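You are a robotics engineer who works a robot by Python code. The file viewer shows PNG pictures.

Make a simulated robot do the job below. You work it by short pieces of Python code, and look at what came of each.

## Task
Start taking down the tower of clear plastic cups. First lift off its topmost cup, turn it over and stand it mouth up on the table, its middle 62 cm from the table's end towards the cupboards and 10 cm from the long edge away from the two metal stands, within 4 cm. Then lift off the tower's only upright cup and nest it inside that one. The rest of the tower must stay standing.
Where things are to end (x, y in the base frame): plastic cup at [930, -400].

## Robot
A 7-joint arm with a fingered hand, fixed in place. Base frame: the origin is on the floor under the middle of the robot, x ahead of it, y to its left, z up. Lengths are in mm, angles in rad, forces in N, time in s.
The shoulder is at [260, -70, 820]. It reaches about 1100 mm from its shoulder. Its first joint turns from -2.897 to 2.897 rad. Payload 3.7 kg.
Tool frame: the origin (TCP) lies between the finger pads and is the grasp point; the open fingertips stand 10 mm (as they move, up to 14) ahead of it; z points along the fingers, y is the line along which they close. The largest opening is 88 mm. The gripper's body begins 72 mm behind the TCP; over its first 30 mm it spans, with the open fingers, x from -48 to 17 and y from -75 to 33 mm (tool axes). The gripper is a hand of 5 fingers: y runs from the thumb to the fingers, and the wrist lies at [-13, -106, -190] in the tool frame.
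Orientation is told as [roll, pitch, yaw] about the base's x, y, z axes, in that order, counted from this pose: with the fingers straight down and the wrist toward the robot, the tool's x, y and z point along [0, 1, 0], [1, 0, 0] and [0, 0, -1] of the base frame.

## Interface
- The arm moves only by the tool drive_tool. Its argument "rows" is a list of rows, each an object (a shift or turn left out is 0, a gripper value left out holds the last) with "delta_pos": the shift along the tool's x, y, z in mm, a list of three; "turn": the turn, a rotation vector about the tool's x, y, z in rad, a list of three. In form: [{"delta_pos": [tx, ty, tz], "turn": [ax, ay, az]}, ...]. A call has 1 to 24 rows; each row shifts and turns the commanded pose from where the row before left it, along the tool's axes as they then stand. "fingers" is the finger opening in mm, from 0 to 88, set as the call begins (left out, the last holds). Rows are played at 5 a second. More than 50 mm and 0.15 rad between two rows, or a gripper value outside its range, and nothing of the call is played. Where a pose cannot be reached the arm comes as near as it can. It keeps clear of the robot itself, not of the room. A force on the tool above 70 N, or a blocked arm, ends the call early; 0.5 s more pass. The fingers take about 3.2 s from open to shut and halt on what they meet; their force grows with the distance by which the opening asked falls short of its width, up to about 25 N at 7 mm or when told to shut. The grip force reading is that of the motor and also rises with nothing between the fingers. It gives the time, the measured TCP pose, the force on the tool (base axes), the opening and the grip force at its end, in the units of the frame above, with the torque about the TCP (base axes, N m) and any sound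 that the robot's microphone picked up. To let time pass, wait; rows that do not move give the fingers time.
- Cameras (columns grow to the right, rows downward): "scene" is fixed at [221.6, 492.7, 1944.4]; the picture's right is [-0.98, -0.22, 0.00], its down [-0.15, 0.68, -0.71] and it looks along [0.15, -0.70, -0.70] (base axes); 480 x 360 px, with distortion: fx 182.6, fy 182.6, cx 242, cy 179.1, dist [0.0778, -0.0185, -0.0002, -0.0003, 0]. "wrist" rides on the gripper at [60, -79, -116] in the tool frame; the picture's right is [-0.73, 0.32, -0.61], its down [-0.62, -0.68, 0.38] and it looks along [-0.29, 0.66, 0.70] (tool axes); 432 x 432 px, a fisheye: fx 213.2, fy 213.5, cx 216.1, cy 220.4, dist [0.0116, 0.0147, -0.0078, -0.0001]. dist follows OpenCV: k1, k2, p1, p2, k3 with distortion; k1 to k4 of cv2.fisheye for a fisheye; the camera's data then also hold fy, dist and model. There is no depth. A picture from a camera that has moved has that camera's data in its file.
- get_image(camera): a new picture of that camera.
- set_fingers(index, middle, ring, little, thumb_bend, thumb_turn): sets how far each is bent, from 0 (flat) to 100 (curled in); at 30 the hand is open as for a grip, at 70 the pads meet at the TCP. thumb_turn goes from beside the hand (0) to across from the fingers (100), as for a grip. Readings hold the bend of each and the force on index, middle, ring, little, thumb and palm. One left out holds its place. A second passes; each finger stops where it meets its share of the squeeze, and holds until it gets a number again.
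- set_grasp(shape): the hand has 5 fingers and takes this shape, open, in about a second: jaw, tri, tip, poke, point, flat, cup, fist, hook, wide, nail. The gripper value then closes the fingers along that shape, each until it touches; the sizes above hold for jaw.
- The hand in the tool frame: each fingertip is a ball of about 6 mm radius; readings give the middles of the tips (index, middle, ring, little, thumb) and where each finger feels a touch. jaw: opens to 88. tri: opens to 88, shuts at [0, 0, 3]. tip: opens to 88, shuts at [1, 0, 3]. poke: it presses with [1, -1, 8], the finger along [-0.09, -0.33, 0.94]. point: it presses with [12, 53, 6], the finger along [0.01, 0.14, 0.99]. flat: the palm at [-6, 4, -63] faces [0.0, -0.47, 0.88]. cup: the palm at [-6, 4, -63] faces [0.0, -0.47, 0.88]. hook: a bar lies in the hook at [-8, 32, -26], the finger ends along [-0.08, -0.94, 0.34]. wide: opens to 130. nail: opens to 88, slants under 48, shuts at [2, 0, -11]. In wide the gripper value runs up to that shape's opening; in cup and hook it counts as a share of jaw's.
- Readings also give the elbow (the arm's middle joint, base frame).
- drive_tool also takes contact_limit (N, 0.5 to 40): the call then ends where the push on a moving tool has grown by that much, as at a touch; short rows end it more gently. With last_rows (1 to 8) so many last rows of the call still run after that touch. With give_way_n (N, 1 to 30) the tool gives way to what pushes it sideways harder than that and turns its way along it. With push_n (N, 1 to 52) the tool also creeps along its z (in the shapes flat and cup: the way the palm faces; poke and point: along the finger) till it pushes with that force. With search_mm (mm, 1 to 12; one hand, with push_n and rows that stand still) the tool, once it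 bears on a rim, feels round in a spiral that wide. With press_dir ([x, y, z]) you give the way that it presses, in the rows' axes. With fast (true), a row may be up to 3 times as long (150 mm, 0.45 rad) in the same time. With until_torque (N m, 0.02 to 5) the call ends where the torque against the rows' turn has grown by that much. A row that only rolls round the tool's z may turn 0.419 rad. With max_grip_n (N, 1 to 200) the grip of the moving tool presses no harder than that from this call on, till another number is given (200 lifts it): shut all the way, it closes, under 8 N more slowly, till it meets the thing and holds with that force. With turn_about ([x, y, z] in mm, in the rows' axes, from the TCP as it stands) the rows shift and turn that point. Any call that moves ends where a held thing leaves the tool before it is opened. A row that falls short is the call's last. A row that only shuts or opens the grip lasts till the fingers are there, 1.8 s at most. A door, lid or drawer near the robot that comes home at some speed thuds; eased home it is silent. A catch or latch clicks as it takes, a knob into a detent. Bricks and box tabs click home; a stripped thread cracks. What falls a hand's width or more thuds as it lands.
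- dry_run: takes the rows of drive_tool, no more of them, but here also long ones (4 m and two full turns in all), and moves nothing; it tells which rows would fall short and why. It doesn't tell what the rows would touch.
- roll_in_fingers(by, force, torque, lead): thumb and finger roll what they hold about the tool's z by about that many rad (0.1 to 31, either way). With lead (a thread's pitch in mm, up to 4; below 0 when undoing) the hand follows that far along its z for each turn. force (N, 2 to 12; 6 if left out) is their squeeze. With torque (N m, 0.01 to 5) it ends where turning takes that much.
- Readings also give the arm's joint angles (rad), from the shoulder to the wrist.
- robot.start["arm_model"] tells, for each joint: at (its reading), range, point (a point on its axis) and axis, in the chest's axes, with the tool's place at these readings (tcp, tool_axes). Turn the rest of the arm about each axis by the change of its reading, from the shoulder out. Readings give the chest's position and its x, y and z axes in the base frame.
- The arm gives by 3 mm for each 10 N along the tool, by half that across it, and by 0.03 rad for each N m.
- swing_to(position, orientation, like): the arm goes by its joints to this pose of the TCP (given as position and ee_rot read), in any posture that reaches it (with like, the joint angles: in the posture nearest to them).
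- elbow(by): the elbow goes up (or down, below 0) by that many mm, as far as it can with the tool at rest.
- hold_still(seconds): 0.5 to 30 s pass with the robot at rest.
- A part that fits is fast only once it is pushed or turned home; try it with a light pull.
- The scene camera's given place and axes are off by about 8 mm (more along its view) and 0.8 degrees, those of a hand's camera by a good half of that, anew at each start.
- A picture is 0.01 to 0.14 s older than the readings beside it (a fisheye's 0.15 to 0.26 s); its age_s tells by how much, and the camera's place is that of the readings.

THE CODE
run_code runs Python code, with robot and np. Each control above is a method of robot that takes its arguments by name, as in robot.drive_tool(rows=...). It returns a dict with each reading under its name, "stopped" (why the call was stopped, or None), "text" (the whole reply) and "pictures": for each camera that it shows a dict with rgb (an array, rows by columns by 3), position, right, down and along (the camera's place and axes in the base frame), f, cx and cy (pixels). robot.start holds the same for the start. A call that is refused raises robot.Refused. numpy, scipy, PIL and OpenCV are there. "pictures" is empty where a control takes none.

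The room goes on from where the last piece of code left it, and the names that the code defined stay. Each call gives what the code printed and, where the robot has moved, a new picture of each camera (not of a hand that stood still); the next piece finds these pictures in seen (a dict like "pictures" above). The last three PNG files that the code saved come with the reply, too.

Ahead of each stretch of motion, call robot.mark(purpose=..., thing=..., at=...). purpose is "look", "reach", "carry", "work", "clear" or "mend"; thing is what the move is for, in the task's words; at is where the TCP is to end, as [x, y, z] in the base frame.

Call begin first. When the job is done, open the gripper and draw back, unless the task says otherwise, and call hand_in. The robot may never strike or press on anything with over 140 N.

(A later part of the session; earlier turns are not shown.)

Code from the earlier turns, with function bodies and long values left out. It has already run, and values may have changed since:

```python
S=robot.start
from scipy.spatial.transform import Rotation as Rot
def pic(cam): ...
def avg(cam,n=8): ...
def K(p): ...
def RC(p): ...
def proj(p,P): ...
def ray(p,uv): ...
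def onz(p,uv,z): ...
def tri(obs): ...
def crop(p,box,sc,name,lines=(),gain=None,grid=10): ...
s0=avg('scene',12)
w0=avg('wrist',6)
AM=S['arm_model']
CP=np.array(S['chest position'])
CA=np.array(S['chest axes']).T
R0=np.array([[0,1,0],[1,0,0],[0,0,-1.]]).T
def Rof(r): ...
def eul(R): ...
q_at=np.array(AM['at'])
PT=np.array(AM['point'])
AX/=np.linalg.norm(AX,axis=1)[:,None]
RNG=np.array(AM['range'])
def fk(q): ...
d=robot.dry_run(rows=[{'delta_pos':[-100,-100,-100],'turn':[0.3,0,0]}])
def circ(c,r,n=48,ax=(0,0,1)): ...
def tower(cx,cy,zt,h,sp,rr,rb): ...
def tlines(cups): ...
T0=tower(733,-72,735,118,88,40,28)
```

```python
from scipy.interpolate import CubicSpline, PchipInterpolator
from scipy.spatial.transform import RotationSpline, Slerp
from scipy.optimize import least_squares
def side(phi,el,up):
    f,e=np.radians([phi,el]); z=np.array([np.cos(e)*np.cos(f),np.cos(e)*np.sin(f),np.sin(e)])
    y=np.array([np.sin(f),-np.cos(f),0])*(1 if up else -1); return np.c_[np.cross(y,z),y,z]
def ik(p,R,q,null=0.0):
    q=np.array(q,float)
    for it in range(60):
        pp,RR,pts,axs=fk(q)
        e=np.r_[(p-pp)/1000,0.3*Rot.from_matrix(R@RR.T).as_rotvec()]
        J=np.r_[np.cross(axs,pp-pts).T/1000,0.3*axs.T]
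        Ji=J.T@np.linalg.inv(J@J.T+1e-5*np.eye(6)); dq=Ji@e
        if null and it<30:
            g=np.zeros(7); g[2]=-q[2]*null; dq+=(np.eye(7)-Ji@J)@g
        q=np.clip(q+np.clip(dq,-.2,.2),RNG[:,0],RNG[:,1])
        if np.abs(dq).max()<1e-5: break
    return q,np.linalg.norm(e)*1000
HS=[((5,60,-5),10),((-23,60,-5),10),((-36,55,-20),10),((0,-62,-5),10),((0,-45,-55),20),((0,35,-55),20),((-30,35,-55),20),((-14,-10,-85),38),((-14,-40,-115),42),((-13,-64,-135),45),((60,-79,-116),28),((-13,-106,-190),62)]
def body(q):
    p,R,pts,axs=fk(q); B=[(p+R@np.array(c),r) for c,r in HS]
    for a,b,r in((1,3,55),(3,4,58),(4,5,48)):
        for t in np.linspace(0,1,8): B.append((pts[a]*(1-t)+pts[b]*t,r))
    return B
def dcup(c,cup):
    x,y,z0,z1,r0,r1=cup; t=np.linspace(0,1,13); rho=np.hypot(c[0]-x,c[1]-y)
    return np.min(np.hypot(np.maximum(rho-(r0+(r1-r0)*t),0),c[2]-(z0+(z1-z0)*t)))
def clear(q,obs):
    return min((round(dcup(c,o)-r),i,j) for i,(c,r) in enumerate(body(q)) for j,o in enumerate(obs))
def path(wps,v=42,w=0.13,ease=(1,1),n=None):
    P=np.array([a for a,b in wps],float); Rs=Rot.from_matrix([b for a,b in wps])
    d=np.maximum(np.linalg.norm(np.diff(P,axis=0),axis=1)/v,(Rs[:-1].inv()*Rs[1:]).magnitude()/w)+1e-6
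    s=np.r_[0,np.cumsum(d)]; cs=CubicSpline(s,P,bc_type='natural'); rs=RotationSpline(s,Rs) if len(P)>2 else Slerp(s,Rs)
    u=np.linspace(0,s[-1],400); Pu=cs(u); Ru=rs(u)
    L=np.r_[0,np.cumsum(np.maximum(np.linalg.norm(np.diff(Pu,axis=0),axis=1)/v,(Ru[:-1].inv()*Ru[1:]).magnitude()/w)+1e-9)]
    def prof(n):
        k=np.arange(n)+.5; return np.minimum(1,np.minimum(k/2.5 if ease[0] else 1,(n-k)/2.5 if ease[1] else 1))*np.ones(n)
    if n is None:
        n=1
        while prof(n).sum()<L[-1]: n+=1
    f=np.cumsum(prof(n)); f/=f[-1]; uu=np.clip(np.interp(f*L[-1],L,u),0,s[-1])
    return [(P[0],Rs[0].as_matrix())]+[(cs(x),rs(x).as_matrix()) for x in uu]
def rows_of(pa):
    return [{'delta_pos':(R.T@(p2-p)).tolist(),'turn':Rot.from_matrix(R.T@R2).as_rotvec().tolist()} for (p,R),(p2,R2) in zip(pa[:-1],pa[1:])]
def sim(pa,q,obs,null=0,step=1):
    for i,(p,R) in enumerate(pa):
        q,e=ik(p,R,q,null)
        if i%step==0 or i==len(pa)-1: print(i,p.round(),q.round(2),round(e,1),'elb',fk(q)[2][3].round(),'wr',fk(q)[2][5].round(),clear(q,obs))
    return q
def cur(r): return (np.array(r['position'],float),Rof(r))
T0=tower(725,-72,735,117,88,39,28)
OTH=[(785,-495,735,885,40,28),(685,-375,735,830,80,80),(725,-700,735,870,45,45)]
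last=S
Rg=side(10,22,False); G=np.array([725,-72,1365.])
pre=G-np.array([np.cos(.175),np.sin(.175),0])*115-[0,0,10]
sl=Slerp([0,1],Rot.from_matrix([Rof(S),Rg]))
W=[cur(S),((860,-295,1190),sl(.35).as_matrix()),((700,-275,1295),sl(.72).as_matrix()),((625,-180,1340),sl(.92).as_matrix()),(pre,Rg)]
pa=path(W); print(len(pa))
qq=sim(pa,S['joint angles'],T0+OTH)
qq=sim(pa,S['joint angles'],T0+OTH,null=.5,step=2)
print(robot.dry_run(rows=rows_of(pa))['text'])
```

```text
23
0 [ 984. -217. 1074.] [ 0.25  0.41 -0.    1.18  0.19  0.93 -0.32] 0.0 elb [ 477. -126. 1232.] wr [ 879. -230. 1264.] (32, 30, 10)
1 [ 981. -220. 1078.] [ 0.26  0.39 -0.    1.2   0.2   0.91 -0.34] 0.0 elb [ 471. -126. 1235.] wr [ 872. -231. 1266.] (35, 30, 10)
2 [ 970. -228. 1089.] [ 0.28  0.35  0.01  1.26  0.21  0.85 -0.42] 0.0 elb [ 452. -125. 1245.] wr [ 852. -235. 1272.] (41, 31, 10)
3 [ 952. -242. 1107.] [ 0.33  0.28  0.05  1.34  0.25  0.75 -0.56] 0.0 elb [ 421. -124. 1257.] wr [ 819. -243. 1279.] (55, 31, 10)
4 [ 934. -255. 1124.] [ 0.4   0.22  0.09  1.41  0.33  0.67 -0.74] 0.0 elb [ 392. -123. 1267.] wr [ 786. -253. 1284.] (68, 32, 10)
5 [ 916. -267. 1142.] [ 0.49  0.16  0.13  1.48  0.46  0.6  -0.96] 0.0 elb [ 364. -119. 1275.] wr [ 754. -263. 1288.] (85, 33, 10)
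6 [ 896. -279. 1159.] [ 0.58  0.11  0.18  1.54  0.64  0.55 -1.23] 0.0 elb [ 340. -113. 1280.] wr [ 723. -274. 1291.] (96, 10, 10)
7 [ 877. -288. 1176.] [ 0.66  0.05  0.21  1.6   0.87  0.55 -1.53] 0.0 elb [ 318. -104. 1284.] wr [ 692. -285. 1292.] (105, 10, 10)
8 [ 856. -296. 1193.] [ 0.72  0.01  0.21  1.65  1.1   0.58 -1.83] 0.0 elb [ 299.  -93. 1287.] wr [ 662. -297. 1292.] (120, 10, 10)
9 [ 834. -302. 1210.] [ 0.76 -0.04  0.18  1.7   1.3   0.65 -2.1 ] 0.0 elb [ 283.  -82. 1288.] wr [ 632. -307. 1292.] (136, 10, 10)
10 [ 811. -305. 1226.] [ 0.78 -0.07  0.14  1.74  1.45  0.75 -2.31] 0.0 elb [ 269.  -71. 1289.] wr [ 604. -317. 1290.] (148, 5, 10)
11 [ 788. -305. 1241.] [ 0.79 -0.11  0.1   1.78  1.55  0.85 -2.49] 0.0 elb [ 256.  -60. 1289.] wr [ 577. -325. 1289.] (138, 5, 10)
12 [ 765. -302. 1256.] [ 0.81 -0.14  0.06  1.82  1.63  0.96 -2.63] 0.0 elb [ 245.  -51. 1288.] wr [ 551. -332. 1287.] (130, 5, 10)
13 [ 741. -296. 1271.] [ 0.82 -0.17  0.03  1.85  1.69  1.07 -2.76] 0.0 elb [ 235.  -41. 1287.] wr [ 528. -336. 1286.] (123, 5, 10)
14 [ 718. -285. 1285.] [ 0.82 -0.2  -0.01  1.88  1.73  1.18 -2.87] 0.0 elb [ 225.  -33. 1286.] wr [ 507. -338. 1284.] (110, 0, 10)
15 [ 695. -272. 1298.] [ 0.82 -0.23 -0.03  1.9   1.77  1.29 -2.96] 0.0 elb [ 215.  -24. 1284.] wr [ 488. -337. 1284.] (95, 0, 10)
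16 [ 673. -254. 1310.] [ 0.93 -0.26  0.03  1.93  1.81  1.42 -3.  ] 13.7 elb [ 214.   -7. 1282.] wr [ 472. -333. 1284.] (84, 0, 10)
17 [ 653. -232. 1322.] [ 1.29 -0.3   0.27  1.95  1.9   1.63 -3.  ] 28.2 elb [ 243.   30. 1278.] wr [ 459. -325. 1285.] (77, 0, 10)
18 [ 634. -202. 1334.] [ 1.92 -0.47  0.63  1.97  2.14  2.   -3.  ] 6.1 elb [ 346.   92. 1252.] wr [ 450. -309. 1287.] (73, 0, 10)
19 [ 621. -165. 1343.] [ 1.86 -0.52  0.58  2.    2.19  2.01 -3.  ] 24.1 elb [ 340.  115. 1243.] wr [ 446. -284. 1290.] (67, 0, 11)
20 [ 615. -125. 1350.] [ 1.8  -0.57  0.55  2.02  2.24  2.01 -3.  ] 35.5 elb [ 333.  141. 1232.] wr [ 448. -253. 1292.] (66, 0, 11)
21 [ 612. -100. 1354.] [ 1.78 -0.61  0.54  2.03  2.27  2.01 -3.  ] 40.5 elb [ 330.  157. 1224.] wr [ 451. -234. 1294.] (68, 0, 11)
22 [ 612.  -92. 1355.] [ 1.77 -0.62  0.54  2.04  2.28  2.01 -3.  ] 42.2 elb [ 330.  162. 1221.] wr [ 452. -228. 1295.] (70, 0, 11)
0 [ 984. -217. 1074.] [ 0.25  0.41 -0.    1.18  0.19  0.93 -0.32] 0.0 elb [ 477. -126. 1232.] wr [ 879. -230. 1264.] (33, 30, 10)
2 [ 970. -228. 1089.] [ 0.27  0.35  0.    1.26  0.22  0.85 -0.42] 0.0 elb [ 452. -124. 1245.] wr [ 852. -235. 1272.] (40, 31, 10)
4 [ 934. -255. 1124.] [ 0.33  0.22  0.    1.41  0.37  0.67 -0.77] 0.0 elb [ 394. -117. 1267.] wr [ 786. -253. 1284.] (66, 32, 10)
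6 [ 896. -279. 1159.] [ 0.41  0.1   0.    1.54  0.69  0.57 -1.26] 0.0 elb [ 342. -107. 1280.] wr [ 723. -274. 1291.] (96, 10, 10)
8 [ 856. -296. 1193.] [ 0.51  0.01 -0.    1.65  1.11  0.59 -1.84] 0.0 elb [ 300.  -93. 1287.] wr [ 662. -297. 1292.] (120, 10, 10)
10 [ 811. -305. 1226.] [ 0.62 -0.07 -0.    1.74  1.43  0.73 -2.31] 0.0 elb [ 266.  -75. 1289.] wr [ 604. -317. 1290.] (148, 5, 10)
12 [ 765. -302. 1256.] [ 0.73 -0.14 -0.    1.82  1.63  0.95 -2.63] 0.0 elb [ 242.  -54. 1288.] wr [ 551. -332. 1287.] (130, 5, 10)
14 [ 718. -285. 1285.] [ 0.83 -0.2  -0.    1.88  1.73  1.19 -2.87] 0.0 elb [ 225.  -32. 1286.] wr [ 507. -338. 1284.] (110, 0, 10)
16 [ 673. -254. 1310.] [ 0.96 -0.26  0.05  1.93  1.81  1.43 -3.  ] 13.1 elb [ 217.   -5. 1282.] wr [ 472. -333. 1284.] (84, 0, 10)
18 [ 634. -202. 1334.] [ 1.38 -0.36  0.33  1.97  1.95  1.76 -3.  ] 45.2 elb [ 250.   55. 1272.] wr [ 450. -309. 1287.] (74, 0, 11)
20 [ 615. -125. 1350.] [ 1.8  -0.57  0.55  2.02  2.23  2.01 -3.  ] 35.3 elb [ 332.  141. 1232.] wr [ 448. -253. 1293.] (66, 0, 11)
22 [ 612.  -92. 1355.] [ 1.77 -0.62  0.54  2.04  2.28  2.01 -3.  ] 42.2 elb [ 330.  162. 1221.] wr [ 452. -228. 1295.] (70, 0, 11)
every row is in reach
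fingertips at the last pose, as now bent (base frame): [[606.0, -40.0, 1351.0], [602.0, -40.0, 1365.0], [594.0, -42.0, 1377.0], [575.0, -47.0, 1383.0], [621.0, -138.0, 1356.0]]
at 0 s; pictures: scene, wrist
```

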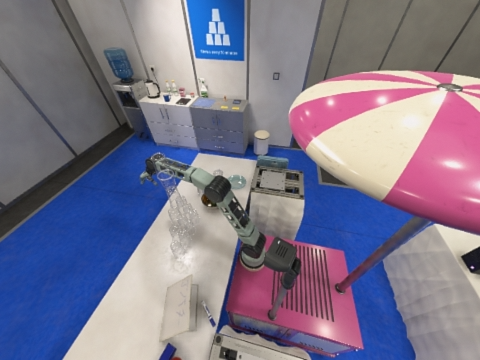

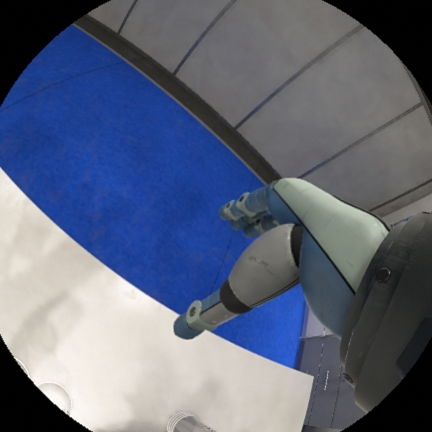

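```python
def jpath(qs,start,v=42,w=0.13,end=None):
    qs=np.array(qs,float); s=np.r_[0,np.cumsum(np.linalg.norm(np.diff(qs,axis=0)*[2,2,1,1.5,.6,.8,.5],axis=1))]
    cs=CubicSpline(s,qs,bc_type='natural'); u=np.linspace(0,s[-1],15)
    W=[fk(cs(x))[:2] for x in u]; W[0]=start
    if end is not None: W[-1]=end
    return W
Rg=side(12,22,False); G=np.array([725,-72,1362.])
pre=G-np.array([np.cos(.21),np.sin(.21),0])*105
qpre,e=ik(pre,Rg,[.6,-.2,0,1.8,-1.4,-1.2,0],.5); print(qpre,e)
qg,e=ik(G,Rg,qpre,.5); print(qg,e,clear(qg,T0[:-1]))
V1=(np.array([720,-285,1325.]),side(-3,14,False))
qv,e=ik(*V1,qpre,.5); print(qv,e)
pa=path(jpath([S['joint angles'],qv],cur(S),end=V1)); print(len(pa))
qq=sim(pa,S['joint angles'],T0+OTH)
qq=sim(pa,S['joint angles'],T0+OTH,null=.3,step=2)
pb=path([V1,((635,-175,1352),side(7,20,False)),(pre,Rg)],v=30)
sim(pb,qq,T0+OTH)
print(robot.dry_run(rows=rows_of(pa))['text'])
for phi in (0,10,20,30):
    qb,e=ik(np.array([930,-400,812.]),side(phi,-22,True),[.5,.5,0,1.9,-.5,-.6,2.0],.5); print(phi,qb,e,fk(qb)[2][5],clear(qb,T0),clear(qb,OTH))
```

```text
[ 0.668 -0.414 -0.002  1.994 -1.268 -1.565 -0.25 ] 3.118415687288872e-05
[ 0.433 -0.248  0.001  1.873 -1.246 -1.352 -0.367] 7.766658833786981e-06 (11, 5, 10)
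[ 0.86  -0.102 -0.     1.769 -1.367 -1.489 -0.263] 4.911577851600174e-07
24
0 [ 984. -217. 1074.] [ 0.25  0.41 -0.    1.18  0.19  0.93 -0.32] 0.0 elb [ 477. -126. 1232.] wr [ 879. -230. 1264.] (32, 30, 10)
1 [ 985. -223. 1077.] [ 0.25  0.4  -0.01  1.19  0.18  0.91 -0.32] 0.0 elb [ 475. -126. 1233.] wr [ 876. -232. 1265.] (34, 30, 10)
2 [ 985. -244. 1085.] [ 0.25  0.39 -0.03  1.2   0.15  0.85 -0.33] 0.0 elb [ 469. -125. 1236.] wr [ 868. -239. 1268.] (40, 30, 10)
3 [ 985. -277. 1099.] [ 0.25  0.37 -0.06  1.23  0.11  0.74 -0.33] 0.0 elb [ 460. -125. 1241.] wr [ 855. -252. 1272.] (49, 31, 10)
4 [ 983. -309. 1116.] [ 0.26  0.35 -0.09  1.26  0.06  0.64 -0.35] 0.0 elb [ 450. -125. 1245.] wr [ 841. -265. 1275.] (59, 31, 10)
5 [ 979. -340. 1136.] [ 0.26  0.32 -0.12  1.28  0.02  0.53 -0.37] 0.0 elb [ 441. -125. 1250.] wr [ 826. -277. 1278.] (69, 31, 10)
6 [ 973. -367. 1157.] [ 0.27  0.3  -0.15  1.31 -0.02  0.42 -0.39] 0.0 elb [ 431. -124. 1254.] wr [ 811. -289. 1281.] (80, 31, 10)
7 [ 965. -391. 1180.] [ 0.28  0.28 -0.16  1.33 -0.05  0.31 -0.42] 0.0 elb [ 420. -124. 1258.] wr [ 796. -300. 1283.] (91, 31, 10)
8 [ 955. -411. 1204.] [ 0.31  0.26 -0.16  1.36 -0.07  0.2  -0.47] 0.0 elb [ 409. -125. 1262.] wr [ 780. -311. 1286.] (103, 31, 10)
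9 [ 944. -427. 1229.] [ 0.37  0.23 -0.11  1.39 -0.08  0.08 -0.55] 0.0 elb [ 396. -129. 1265.] wr [ 763. -321. 1288.] (117, 31, 10)
10 [ 932. -439. 1253.] [ 0.53  0.21  0.04  1.42 -0.1  -0.02 -0.63] 0.0 elb [ 379. -137. 1269.] wr [ 746. -331. 1290.] (134, 31, 10)
11 [ 919. -445. 1277.] [ 0.75  0.19  0.28  1.44 -0.21 -0.13 -0.63] 0.0 elb [ 360. -148. 1272.] wr [ 729. -339. 1291.] (150, 32, 10)
12 [ 905. -447. 1299.] [ 0.94  0.17  0.47  1.47 -0.39 -0.23 -0.56] 0.0 elb [ 344. -154. 1274.] wr [ 711. -347. 1293.] (165, 32, 10)
13 [ 890. -444. 1319.] [ 1.06  0.15  0.56  1.5  -0.56 -0.34 -0.47] 0.0 elb [ 331. -151. 1277.] wr [ 693. -355. 1294.] (177, 32, 10)
14 [ 875. -436. 1335.] [ 1.13  0.12  0.59  1.53 -0.7  -0.46 -0.4 ] 0.0 elb [ 320. -144. 1279.] wr [ 675. -361. 1295.] (187, 32, 10)
15 [ 859. -425. 1348.] [ 1.18  0.09  0.59  1.56 -0.81 -0.59 -0.35] 0.0 elb [ 312. -134. 1282.] wr [ 656. -367. 1296.] (197, 32, 10)
16 [ 843. -410. 1357.] [ 1.22  0.06  0.58  1.59 -0.9  -0.72 -0.31] 0.0 elb [ 304. -123. 1284.] wr [ 637. -371. 1296.] (207, 32, 10)
17 [ 825. -391. 1362.] [ 1.25  0.03  0.56  1.62 -0.98 -0.86 -0.29] 0.0 elb [ 297. -111. 1286.] wr [ 618. -375. 1296.] (210, 7, 10)
18 [ 806. -371. 1362.] [ 1.27  0.    0.54  1.65 -1.05 -1.   -0.27] 0.0 elb [ 291.  -99. 1287.] wr [ 599. -378. 1296.] (192, 5, 10)
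19 [ 786. -349. 1357.] [ 1.3  -0.03  0.51  1.68 -1.12 -1.14 -0.26] 0.0 elb [ 286.  -86. 1288.] wr [ 580. -380. 1295.] (169, 5, 10)
20 [ 765. -326. 1349.] [ 1.32 -0.06  0.49  1.71 -1.2  -1.29 -0.26] 0.0 elb [ 281.  -74. 1289.] wr [ 561. -381. 1294.] (149, 5, 10)
21 [ 740. -303. 1336.] [ 1.34 -0.09  0.46  1.74 -1.27 -1.43 -0.25] 0.0 elb [ 277.  -61. 1289.] wr [ 542. -382. 1293.] (124, 0, 10)
22 [ 725. -290. 1328.] [ 1.35 -0.11  0.44  1.76 -1.31 -1.52 -0.25] 0.0 elb [ 275.  -54. 1289.] wr [ 531. -381. 1292.] (108, 0, 10)
23 [ 720. -285. 1325.] [ 1.35 -0.11  0.44  1.77 -1.32 -1.55 -0.25] 0.0 elb [ 274.  -51. 1288.] wr [ 527. -381. 1291.] (104, 0, 10)
0 [ 984. -217. 1074.] [ 0.25  0.41 -0.    1.18  0.19  0.93 -0.32] 0.0 elb [ 477. -126. 1232.] wr [ 879. -230. 1264.] (33, 30, 10)
2 [ 985. -244. 1085.] [ 0.27  0.39 -0.    1.2   0.14  0.85 -0.32] 0.0 elb [ 468. -128. 1236.] wr [ 868. -239. 1268.] (41, 30, 10)
4 [ 983. -309. 1116.] [ 0.32  0.35 -0.    1.26 -0.    0.64 -0.31] 0.0 elb [ 447. -133. 1245.] wr [ 841. -265. 1275.] (63, 31, 10)
6 [ 973. -367. 1157.] [ 0.38  0.3  -0.    1.31 -0.14  0.42 -0.3 ] 0.0 elb [ 426. -136. 1254.] wr [ 811. -289. 1281.] (85, 31, 10)
8 [ 955. -411. 1204.] [ 0.43  0.25 -0.    1.36 -0.28  0.2  -0.3 ] 0.0 elb [ 403. -136. 1262.] wr [ 780. -311. 1286.] (109, 31, 10)
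10 [ 932. -439. 1253.] [ 0.5   0.21  0.    1.42 -0.38 -0.03 -0.35] 0.0 elb [ 380. -135. 1269.] wr [ 747. -331. 1290.] (133, 31, 10)
12 [ 905. -447. 1299.] [ 0.55  0.16  0.    1.47 -0.58 -0.26 -0.29] 0.0 elb [ 357. -130. 1275.] wr [ 711. -347. 1293.] (156, 32, 10)
14 [ 875. -436. 1335.] [ 0.61  0.11 -0.    1.53 -0.73 -0.5  -0.28] 0.0 elb [ 335. -123. 1280.] wr [ 675. -361. 1295.] (179, 32, 10)
16 [ 843. -410. 1357.] [ 0.67  0.05 -0.    1.59 -0.89 -0.75 -0.28] 0.0 elb [ 312. -112. 1284.] wr [ 637. -371. 1296.] (202, 32, 10)
18 [ 806. -371. 1362.] [ 0.74  0.   -0.    1.65 -1.05 -1.   -0.27] 0.0 elb [ 291.  -99. 1287.] wr [ 599. -378. 1296.] (192, 5, 10)
20 [ 765. -326. 1349.] [ 0.8  -0.05 -0.    1.71 -1.22 -1.26 -0.27] 0.0 elb [ 272.  -83. 1289.] wr [ 561. -381. 1294.] (149, 5, 10)
22 [ 725. -290. 1328.] [ 0.85 -0.1  -0.    1.76 -1.35 -1.46 -0.26] 0.0 elb [ 258.  -68. 1289.] wr [ 531. -381. 1292.] (108, 0, 10)
23 [ 720. -285. 1325.] [ 0.86 -0.1  -0.    1.77 -1.37 -1.49 -0.26] 0.0 elb [ 256.  -66. 1289.] wr [ 527. -381. 1291.] (104, 0, 10)
0 [ 720. -285. 1325.] [ 0.86 -0.1  -0.    1.77 -1.37 -1.49 -0.26] 0.0 elb [ 256.  -66. 1289.] wr [ 527. -381. 1291.] (104, 0, 10)
1 [ 716. -281. 1326.] [ 0.86 -0.11 -0.    1.78 -1.36 -1.5  -0.26] 0.0 elb [ 253.  -63. 1289.] wr [ 524. -378. 1292.] (100, 0, 10)
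2 [ 703. -269. 1330.] [ 0.86 -0.14 -0.01  1.8  -1.36 -1.53 -0.26] 0.0 elb [ 245.  -53. 1288.] wr [ 514. -370. 1293.] (90, 0, 10)
3 [ 683. -248. 1336.] [ 0.86 -0.18 -0.01  1.84 -1.35 -1.57 -0.26] 0.0 elb [ 231.  -38. 1287.] wr [ 498. -356. 1294.] (76, 0, 10)
4 [ 664. -226. 1342.] [ 0.85 -0.23 -0.02  1.87 -1.33 -1.61 -0.26] 0.0 elb [ 217.  -22. 1285.] wr [ 485. -341. 1296.] (68, 0, 10)
5 [ 647. -202. 1347.] [ 0.84 -0.27 -0.02  1.9  -1.32 -1.64 -0.25] 0.0 elb [ 203.   -8. 1281.] wr [ 474. -323. 1297.] (64, 0, 11)
6 [ 635. -175. 1352.] [ 0.83 -0.31 -0.01  1.93 -1.3  -1.65 -0.24] 0.0 elb [ 189.    7. 1277.] wr [ 467. -303. 1299.] (63, 0, 11)
7 [ 628. -147. 1356.] [ 0.81 -0.35  0.01  1.96 -1.28 -1.64 -0.24] 0.0 elb [ 176.   19. 1273.] wr [ 464. -279. 1300.] (64, 0, 11)
8 [ 624. -117. 1359.] [ 0.8  -0.39  0.04  1.98 -1.26 -1.63 -0.24] 0.0 elb [ 164.   30. 1268.] wr [ 465. -255. 1302.] (69, 0, 11)
9 [ 623. -100. 1361.] [ 0.78 -0.41  0.06  1.99 -1.25 -1.62 -0.23] 0.0 elb [ 158.   35. 1265.] wr [ 467. -240. 1302.] (75, 0, 11)
10 [ 622.  -94. 1362.] [ 0.78 -0.42  0.07  1.99 -1.24 -1.61 -0.23] 0.0 elb [ 156.   37. 1264.] wr [ 468. -235. 1303.] (77, 0, 11)
every row is in reach
fingertips at the last pose, as now bent (base frame): [[725.0, -234.0, 1321.0], [722.0, -233.0, 1335.0], [716.0, -233.0, 1348.0], [697.0, -234.0, 1357.0], [717.0, -333.0, 1326.0]]
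0 [ 0.429  0.549 -0.     2.022  0.371 -0.721  1.126] 6.784950674210087e-06 [ 749.276 -294.079  871.483] (6, 11, 0) (-15, 11, 1)
10 [ 0.497  0.55  -0.     2.02   0.016 -0.695  1.323] 5.297080105961389e-06 [ 733.634 -327.063  871.486] (35, 11, 0) (-21, 11, 1)
20 [ 0.562  0.563 -0.     1.993 -0.341 -0.703  1.527] 2.0206077762511245e-06 [ 723.955 -362.261  871.488] (70, 11, 0) (-21, 11, 1)
30 [ 0.619  0.587 -0.     1.942 -0.677 -0.744  1.719] 3.946261405950976e-07 [ 720.534 -398.604  871.488] (106, 11, 0) (-21, 11, 1)
at 0 s; pictures: scene, wrist
```

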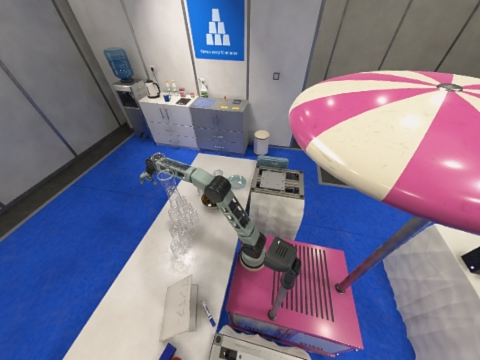

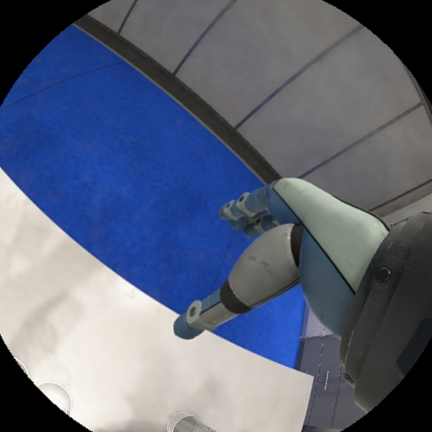

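```python
for z in (570,600):
    b=onz(s0,[(272.5,315)],z)[0]; print(b)
    for uv in [(287,283),(292,268),(280,254),(266,257),(277,238)]:
        print(uv,[onz(s0,[uv],zz)[0].round().tolist() for zz in (900,1000,1100,1200)])
pts=fk(qpre)[2]
crop(s0,(220,200,380,350),7,'a.png',lines=[(pts,(255,255,0))])
```

```text
[ 94.852 220.18  570.   ]
(287, 283) [[65.0, 141.0, 900.0], [80.0, 175.0, 1000.0], [95.0, 208.0, 1100.0], [110.0, 242.0, 1200.0]]
(292, 268) [[41.0, 62.0, 900.0], [59.0, 104.0, 1000.0], [76.0, 145.0, 1100.0], [93.0, 186.0, 1200.0]]
(280, 254) [[109.0, 2.0, 900.0], [120.0, 49.0, 1000.0], [130.0, 96.0, 1100.0], [141.0, 143.0, 1200.0]]
(266, 257) [[184.0, 36.0, 900.0], [188.0, 80.0, 1000.0], [191.0, 124.0, 1100.0], [195.0, 168.0, 1200.0]]
(277, 238) [[133.0, -92.0, 900.0], [141.0, -36.0, 1000.0], [150.0, 20.0, 1100.0], [158.0, 76.0, 1200.0]]
[ 97.619 226.128 600.   ]
(287, 283) [[65.0, 141.0, 900.0], [80.0, 175.0, 1000.0], [95.0, 208.0, 1100.0], [110.0, 242.0, 1200.0]]
(292, 268) [[41.0, 62.0, 900.0], [59.0, 104.0, 1000.0], [76.0, 145.0, 1100.0], [93.0, 186.0, 1200.0]]
(280, 254) [[109.0, 2.0, 900.0], [120.0, 49.0, 1000.0], [130.0, 96.0, 1100.0], [141.0, 143.0, 1200.0]]
(266, 257) [[184.0, 36.0, 900.0], [188.0, 80.0, 1000.0], [191.0, 124.0, 1100.0], [195.0, 168.0, 1200.0]]
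(277, 238) [[133.0, -92.0, 900.0], [141.0, -36.0, 1000.0], [150.0, 20.0, 1100.0], [158.0, 76.0, 1200.0]]
at 0 s; pictures: a.png
```

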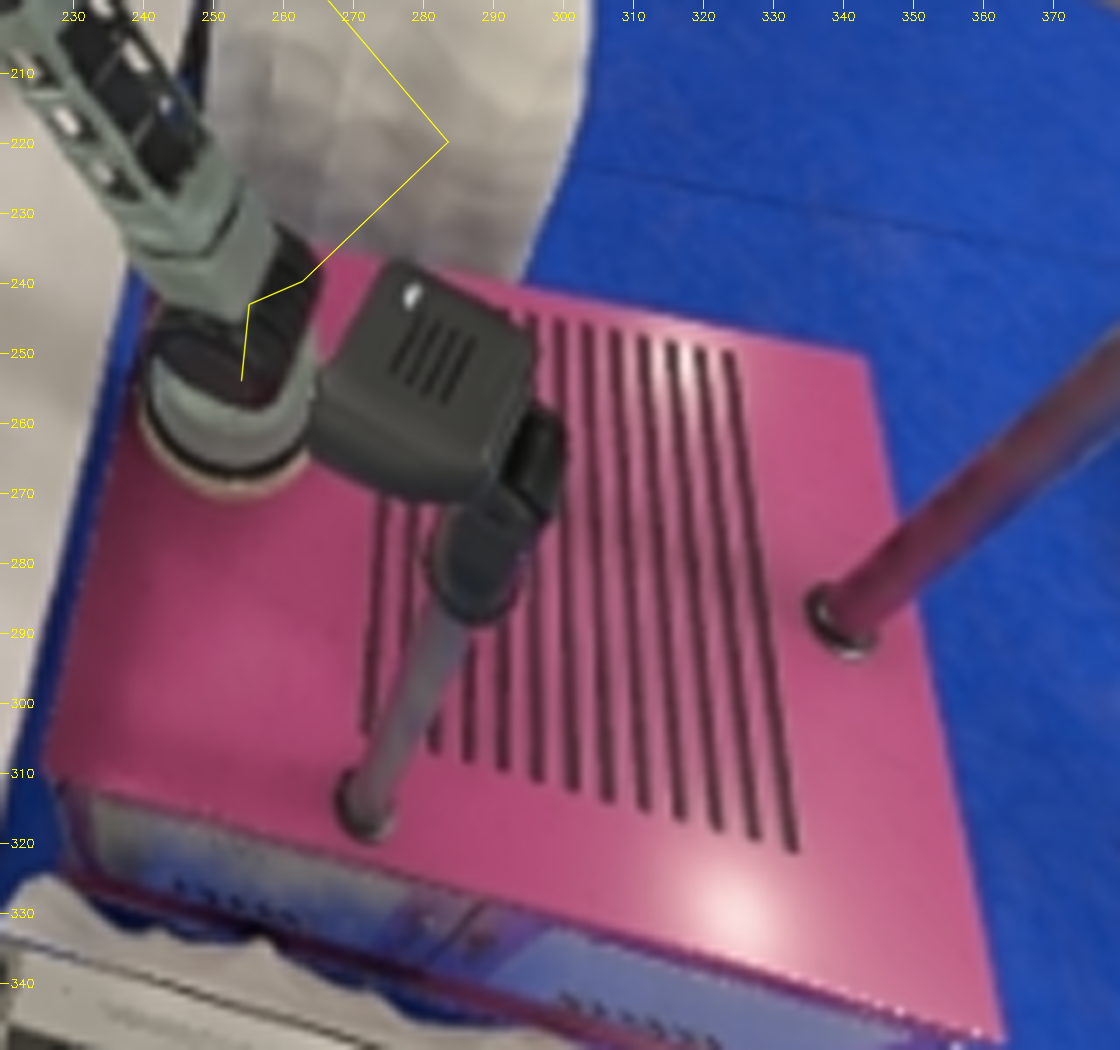

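```python
def show(r):
    for k in ('stopped','time','position','ee_rot','ft_force','opening','grasp_force','bend','finger forces','fingertips','joint angles','elbow'): print(k,r.get(k))
    ex=[k for k in r if k not in S]; print({k:r[k] for k in ex})
def go(pa,**kw):
    global last
    rows=rows_of(pa)
    assert len(rows)<=24,len(rows)
    last=robot.drive_tool(rows=rows,**kw); show(last)
    p,R=cur(last); print('err',p-pa[-1][0],Rot.from_matrix(R@pa[-1][1].T).as_rotvec())
    return last
robot.mark(purpose='reach',thing='topmost cup',at=[725,-72,1362])
last=robot.set_grasp(shape='wide'); show(last)
go(pa,fingers=112)
s1=avg('scene',8); w1=avg('wrist',8); r1=last
crop(w1,(0,0,432,432),3,'b.png',lines=tlines(T0[-3:]),grid=20)
crop(s1,(135,135,265,280),9,'a.png')
```

```text
stopped None
time 0.9
position [984.2, -216.6, 1074.0]
ee_rot [0.003, 0.001, 0.0]
ft_force [0.1, -0.6, 1.4]
opening 128.3
grasp_force 0.1
bend [14.0, 16.0, 13.0, 5.0, 0.0, 100.0]
finger forces [0.0, 0.0, 0.0, 0.1, 0.0, 0.0]
fingertips [[5.4, 68.4, -11.5], [-8.6, 71.0, -10.4], [-23.1, 70.2, -13.0], [-38.3, 61.2, -28.5], [-1.1, -70.0, -11.6]]
joint angles [0.246, 0.407, -0.005, 1.187, 0.19, 0.929, -0.316]
elbow [475.4, -124.2, 1231.7]
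{}
stopped None
time 6.8
position [719.1, -282.8, 1327.1]
ee_rot [-1.812, -0.003, 1.522]
ft_force [-0.6, 0.1, -0.1]
opening 112.7
grasp_force 0.0
bend [22.0, 22.0, 20.0, 13.0, 0.0, 100.0]
finger forces [0.0, 0.0, 0.0, 0.0, 0.0, 0.0]
fingertips [[5.2, 61.2, -6.2], [-8.8, 62.7, -3.7], [-23.3, 63.9, -8.1], [-36.4, 58.1, -24.2], [0.1, -62.1, -6.0]]
joint angles [1.159, -0.113, 0.265, 1.766, -1.342, -1.525, -0.243]
elbow [265.6, -54.7, 1287.2]
{"joints allow a turn about the tool's z of": [6.283, -3.665]}
err [-0.9  2.2  2.1] [0.003 0.003 0.004]
at 7 s; pictures: scene, wrist, b.png, a.png
```

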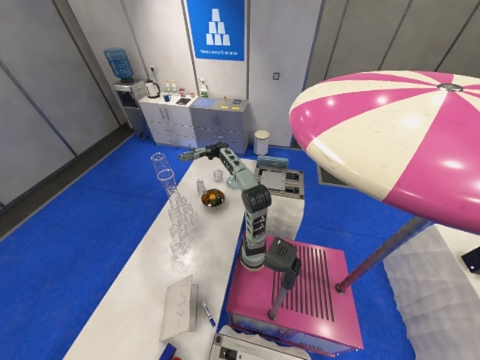

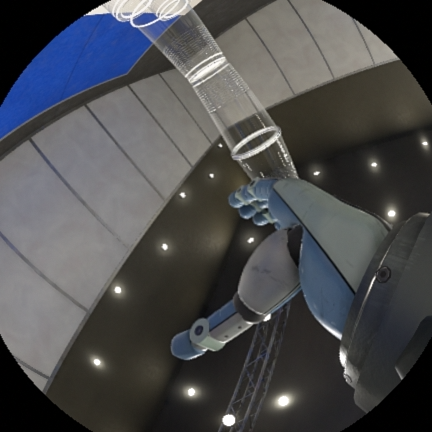

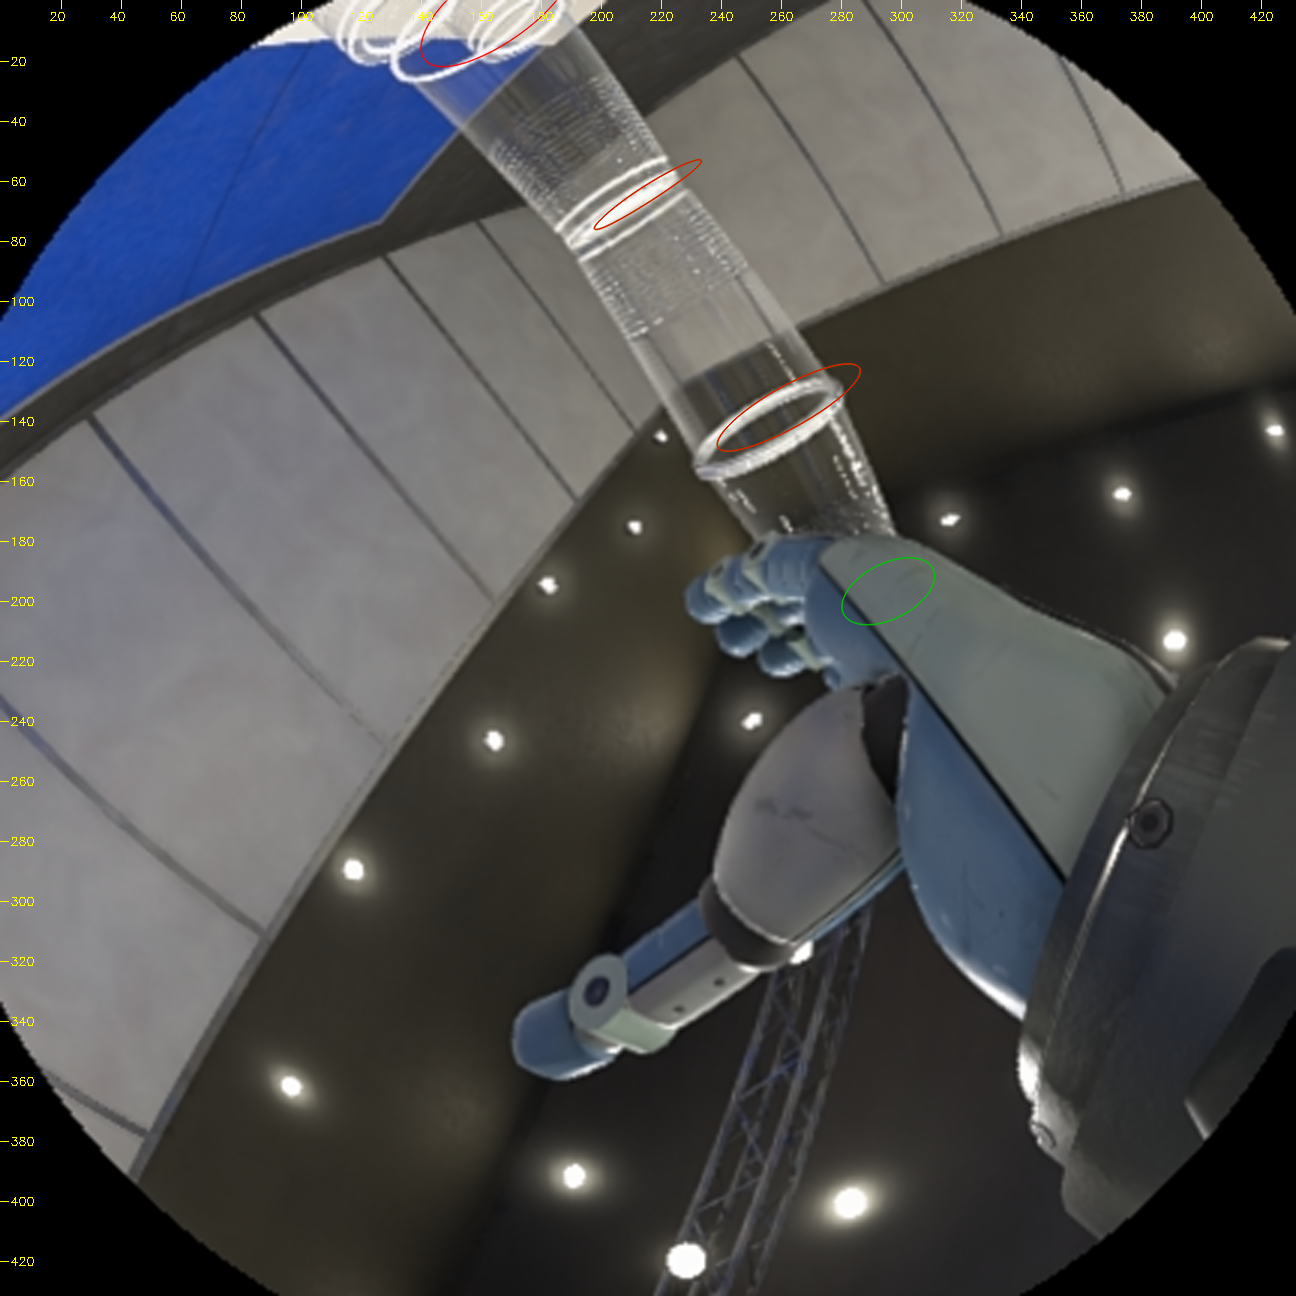

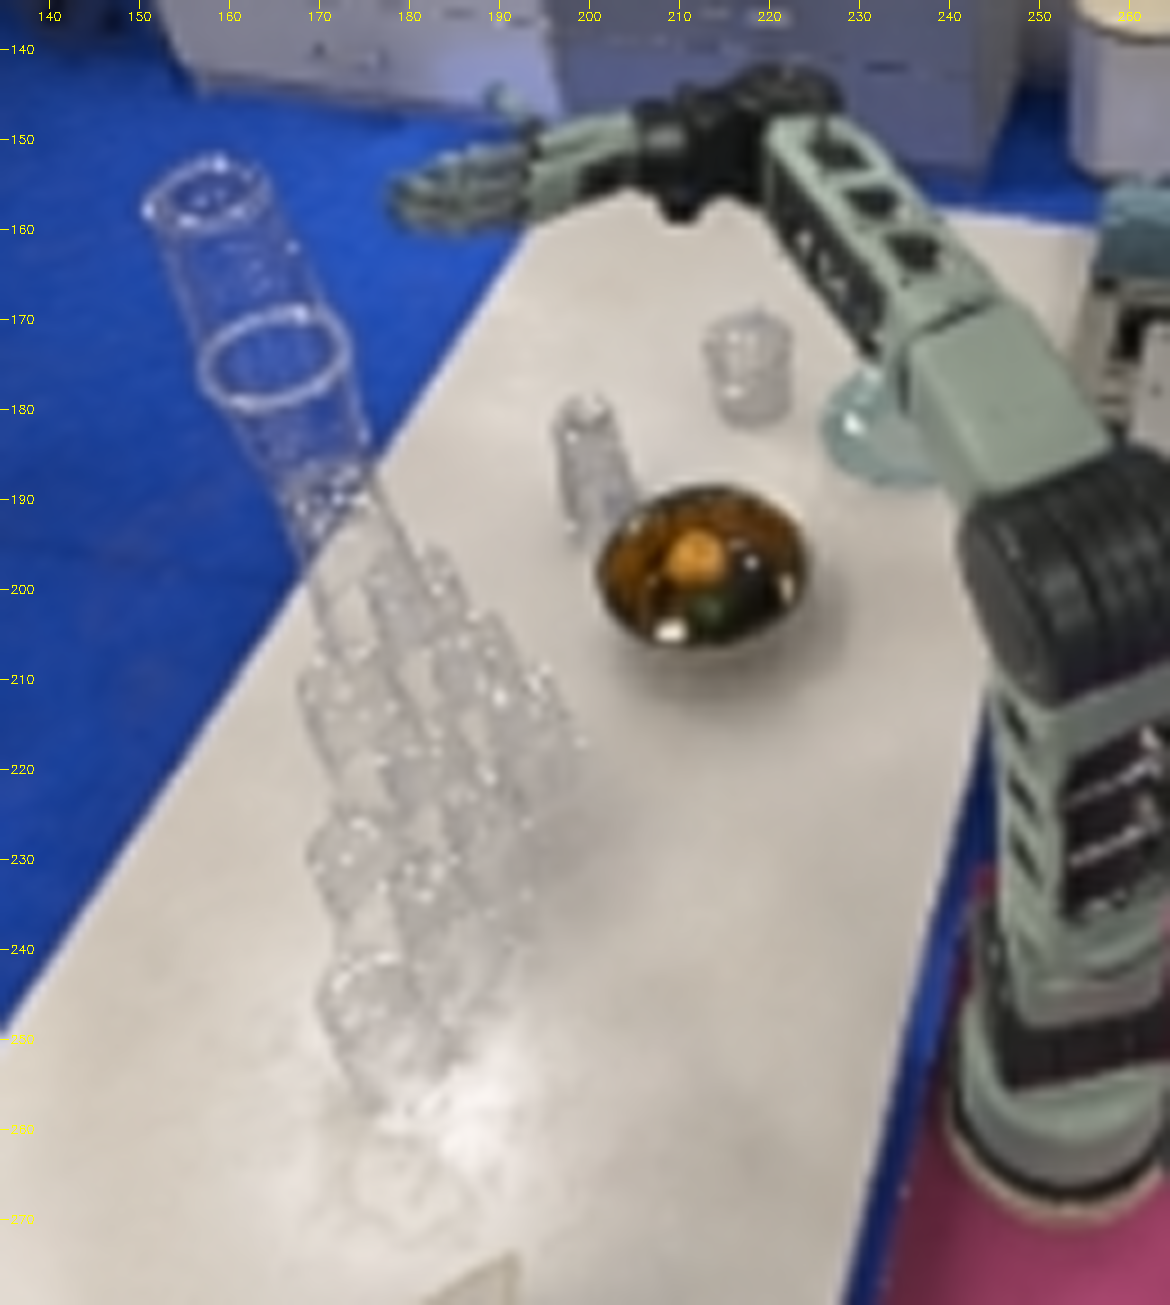

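```python
crop(w1,(170,35,310,185),8,'a.png')
print(tri([(s1,(165,174.3)),(w1,(256,142.5))]))
print(tri([(s1,(171.2,190)),(w1,(206.5,69.5))]))
for z in (800,820,840): print(z,onz(s1,[(200.8,198.5),(224.3,196.5),(213,188.6),(211.5,206.5)],z).round().tolist())
for z in (860,880,900): print(z,onz(s1,[(199,181)],z).round())
print(onz(s1,[(201.5,192.5)],735))
p,R=cur(r1); print(R.T@(w1['position']-p), RC(w1)@R)
p,R=cur(S); print(R.T@(w0['position']-p), RC(w0)@R)
```

```text
(array([ 736.537,  -76.195, 1324.786]), [array([-0.1, -0.3]), array([ 0.1, -1.1])])
(array([ 738.442,  -78.054, 1203.478]), [array([0.2, 0.2]), array([-0.3,  1.1])])
800 [[749.0, -356.0, 800.0], [571.0, -417.0, 800.0], [689.0, -480.0, 800.0], [639.0, -299.0, 800.0]]
820 [[740.0, -342.0, 820.0], [565.0, -401.0, 820.0], [681.0, -463.0, 820.0], [632.0, -285.0, 820.0]]
840 [[731.0, -327.0, 840.0], [559.0, -385.0, 840.0], [673.0, -446.0, 840.0], [624.0, -271.0, 840.0]]
860 [[ 807. -486.  860.]]
880 [[ 796. -468.  880.]]
900 [[ 785. -450.  900.]]
[[ 798.792 -469.578  735.   ]]
[  58.801  -77.768 -116.248] [[-0.726  0.324 -0.606]
 [-0.624 -0.68   0.384]
 [-0.288  0.657  0.696]]
[  60.917  -76.717 -117.062] [[-0.726  0.323 -0.608]
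 [-0.623 -0.682  0.383]
 [-0.291  0.657  0.696]]
at 7 s; pictures: a.png
```

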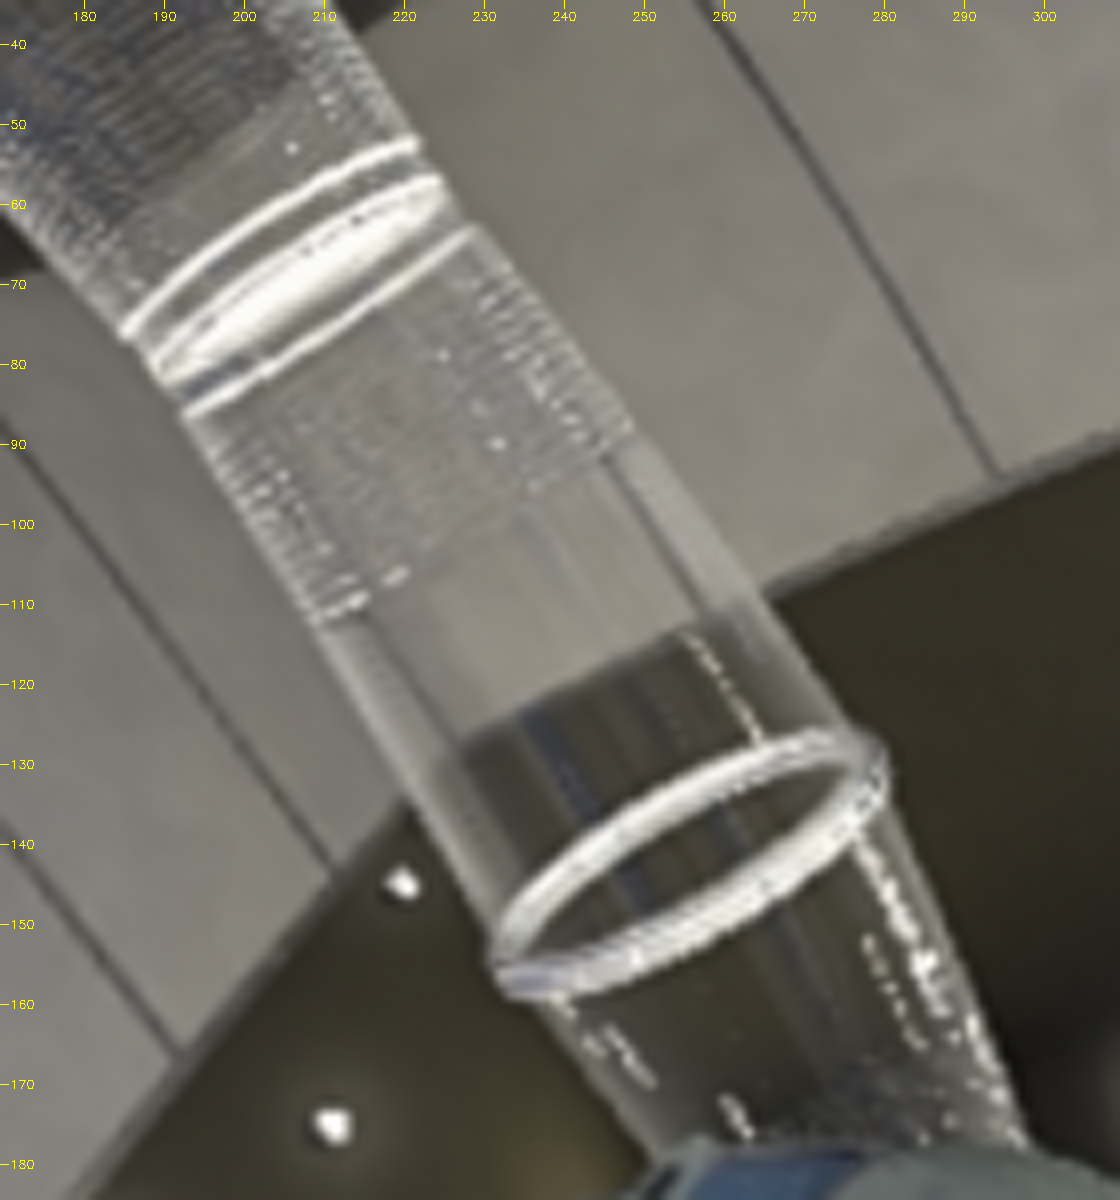

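```python
T0=tower(737,-76,729,119,86,38.5,28)
OTH=[(799,-470,729,878,39,28),(657,-372,729,820,60,95),(725,-700,729,850,45,45)]
PH=14; Rg=side(PH,26,False); U=np.array([np.cos(np.radians(PH)),np.sin(np.radians(PH)),0])
G=np.array([737,-76,1351.]); pre=G-U*78
pb=path([cur(last),((664,-185,1344),side(7,22,False)),(pre,Rg)],v=26)
qq=sim(pb,last['joint angles'],T0+OTH,null=.02)
assert min(clear(ik(p,R,qq)[0],T0)[0] for p,R in pb)>30
go(pb)
s2=avg('scene',8); w2=avg('wrist',8); r2=last
def tips(r): return [(np.array([r['position']+Rof(r)@np.array(f)]),(255,0,255)) for f in r['fingertips']]
crop(w2,(0,0,432,432),3,'b.png',lines=tlines(T0[-3:])+tips(r2),grid=20)
crop(s2,(135,135,235,215),11,'a.png',lines=tips(r2))
```

```text
0 [ 719. -283. 1327.] [ 1.09 -0.11  0.21  1.77 -1.35 -1.52 -0.25] 0.0 elb [ 263.  -58. 1289.] wr [ 527. -379. 1294.] (99, 0, 10)
1 [ 716. -279. 1328.] [ 1.04 -0.11  0.16  1.77 -1.35 -1.52 -0.25] 0.0 elb [ 260.  -57. 1289.] wr [ 525. -377. 1293.] (96, 0, 10)
2 [ 708. -268. 1330.] [ 0.99 -0.13  0.12  1.8  -1.34 -1.54 -0.26] 0.0 elb [ 253.  -50. 1289.] wr [ 519. -369. 1292.] (87, 0, 10)
3 [ 694. -248. 1334.] [ 0.96 -0.17  0.09  1.83 -1.32 -1.58 -0.27] 0.0 elb [ 243.  -39. 1288.] wr [ 511. -357. 1290.] (73, 0, 10)
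4 [ 682. -228. 1338.] [ 0.93 -0.2   0.07  1.86 -1.3  -1.61 -0.29] 0.0 elb [ 232.  -28. 1286.] wr [ 504. -343. 1288.] (63, 0, 10)
5 [ 671. -207. 1341.] [ 0.9  -0.23  0.06  1.89 -1.28 -1.63 -0.3 ] 0.0 elb [ 222.  -18. 1285.] wr [ 499. -328. 1286.] (55, 0, 10)
6 [ 664. -185. 1344.] [ 0.87 -0.26  0.06  1.92 -1.26 -1.65 -0.32] 0.0 elb [ 212.  -10. 1283.] wr [ 498. -312. 1285.] (49, 0, 11)
7 [ 660. -161. 1346.] [ 0.83 -0.28  0.06  1.95 -1.24 -1.65 -0.33] 0.0 elb [ 202.   -3. 1281.] wr [ 499. -294. 1283.] (45, 0, 11)
8 [ 659. -138. 1348.] [ 0.79 -0.3   0.07  1.96 -1.22 -1.64 -0.34] 0.0 elb [ 194.    1. 1279.] wr [ 504. -275. 1282.] (44, 0, 11)
9 [ 660. -114. 1350.] [ 0.75 -0.32  0.08  1.98 -1.2  -1.62 -0.36] 0.0 elb [ 186.    4. 1277.] wr [ 510. -256. 1280.] (48, 0, 11)
10 [ 661. -100. 1351.] [ 0.72 -0.32  0.08  1.99 -1.19 -1.61 -0.37] 0.0 elb [ 181.    3. 1276.] wr [ 515. -244. 1279.] (52, 0, 11)
11 [ 661.  -95. 1351.] [ 0.69 -0.33  0.07  1.99 -1.19 -1.6  -0.38] 0.0 elb [ 178.    2. 1276.] wr [ 516. -240. 1279.] (53, 0, 11)
stopped None
time 9.4
position [661.6, -95.5, 1347.4]
ee_rot [-2.027, 0.004, 1.808]
ft_force [-0.1, 0.3, 0.3]
opening 112.7
grasp_force 0.1
bend [22.0, 22.0, 20.0, 13.0, 0.0, 100.0]
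finger forces [0.0, 0.1, 0.0, 0.0, 0.1, 0.0]
fingertips [[5.2, 61.2, -6.2], [-8.8, 62.7, -3.7], [-23.3, 63.9, -8.1], [-36.4, 58.1, -24.2], [0.1, -62.1, -6.0]]
joint angles [1.058, -0.354, 0.323, 1.993, -1.114, -1.723, -0.326]
elbow [207.8, 45.6, 1270.9]
{"joints allow a turn about the tool's z of": [3.665, -3.84]}
err [ 0.283 -0.63  -3.6  ] [-0.003 -0.003 -0.007]
at 9 s; pictures: scene, wrist, b.png, a.png
```

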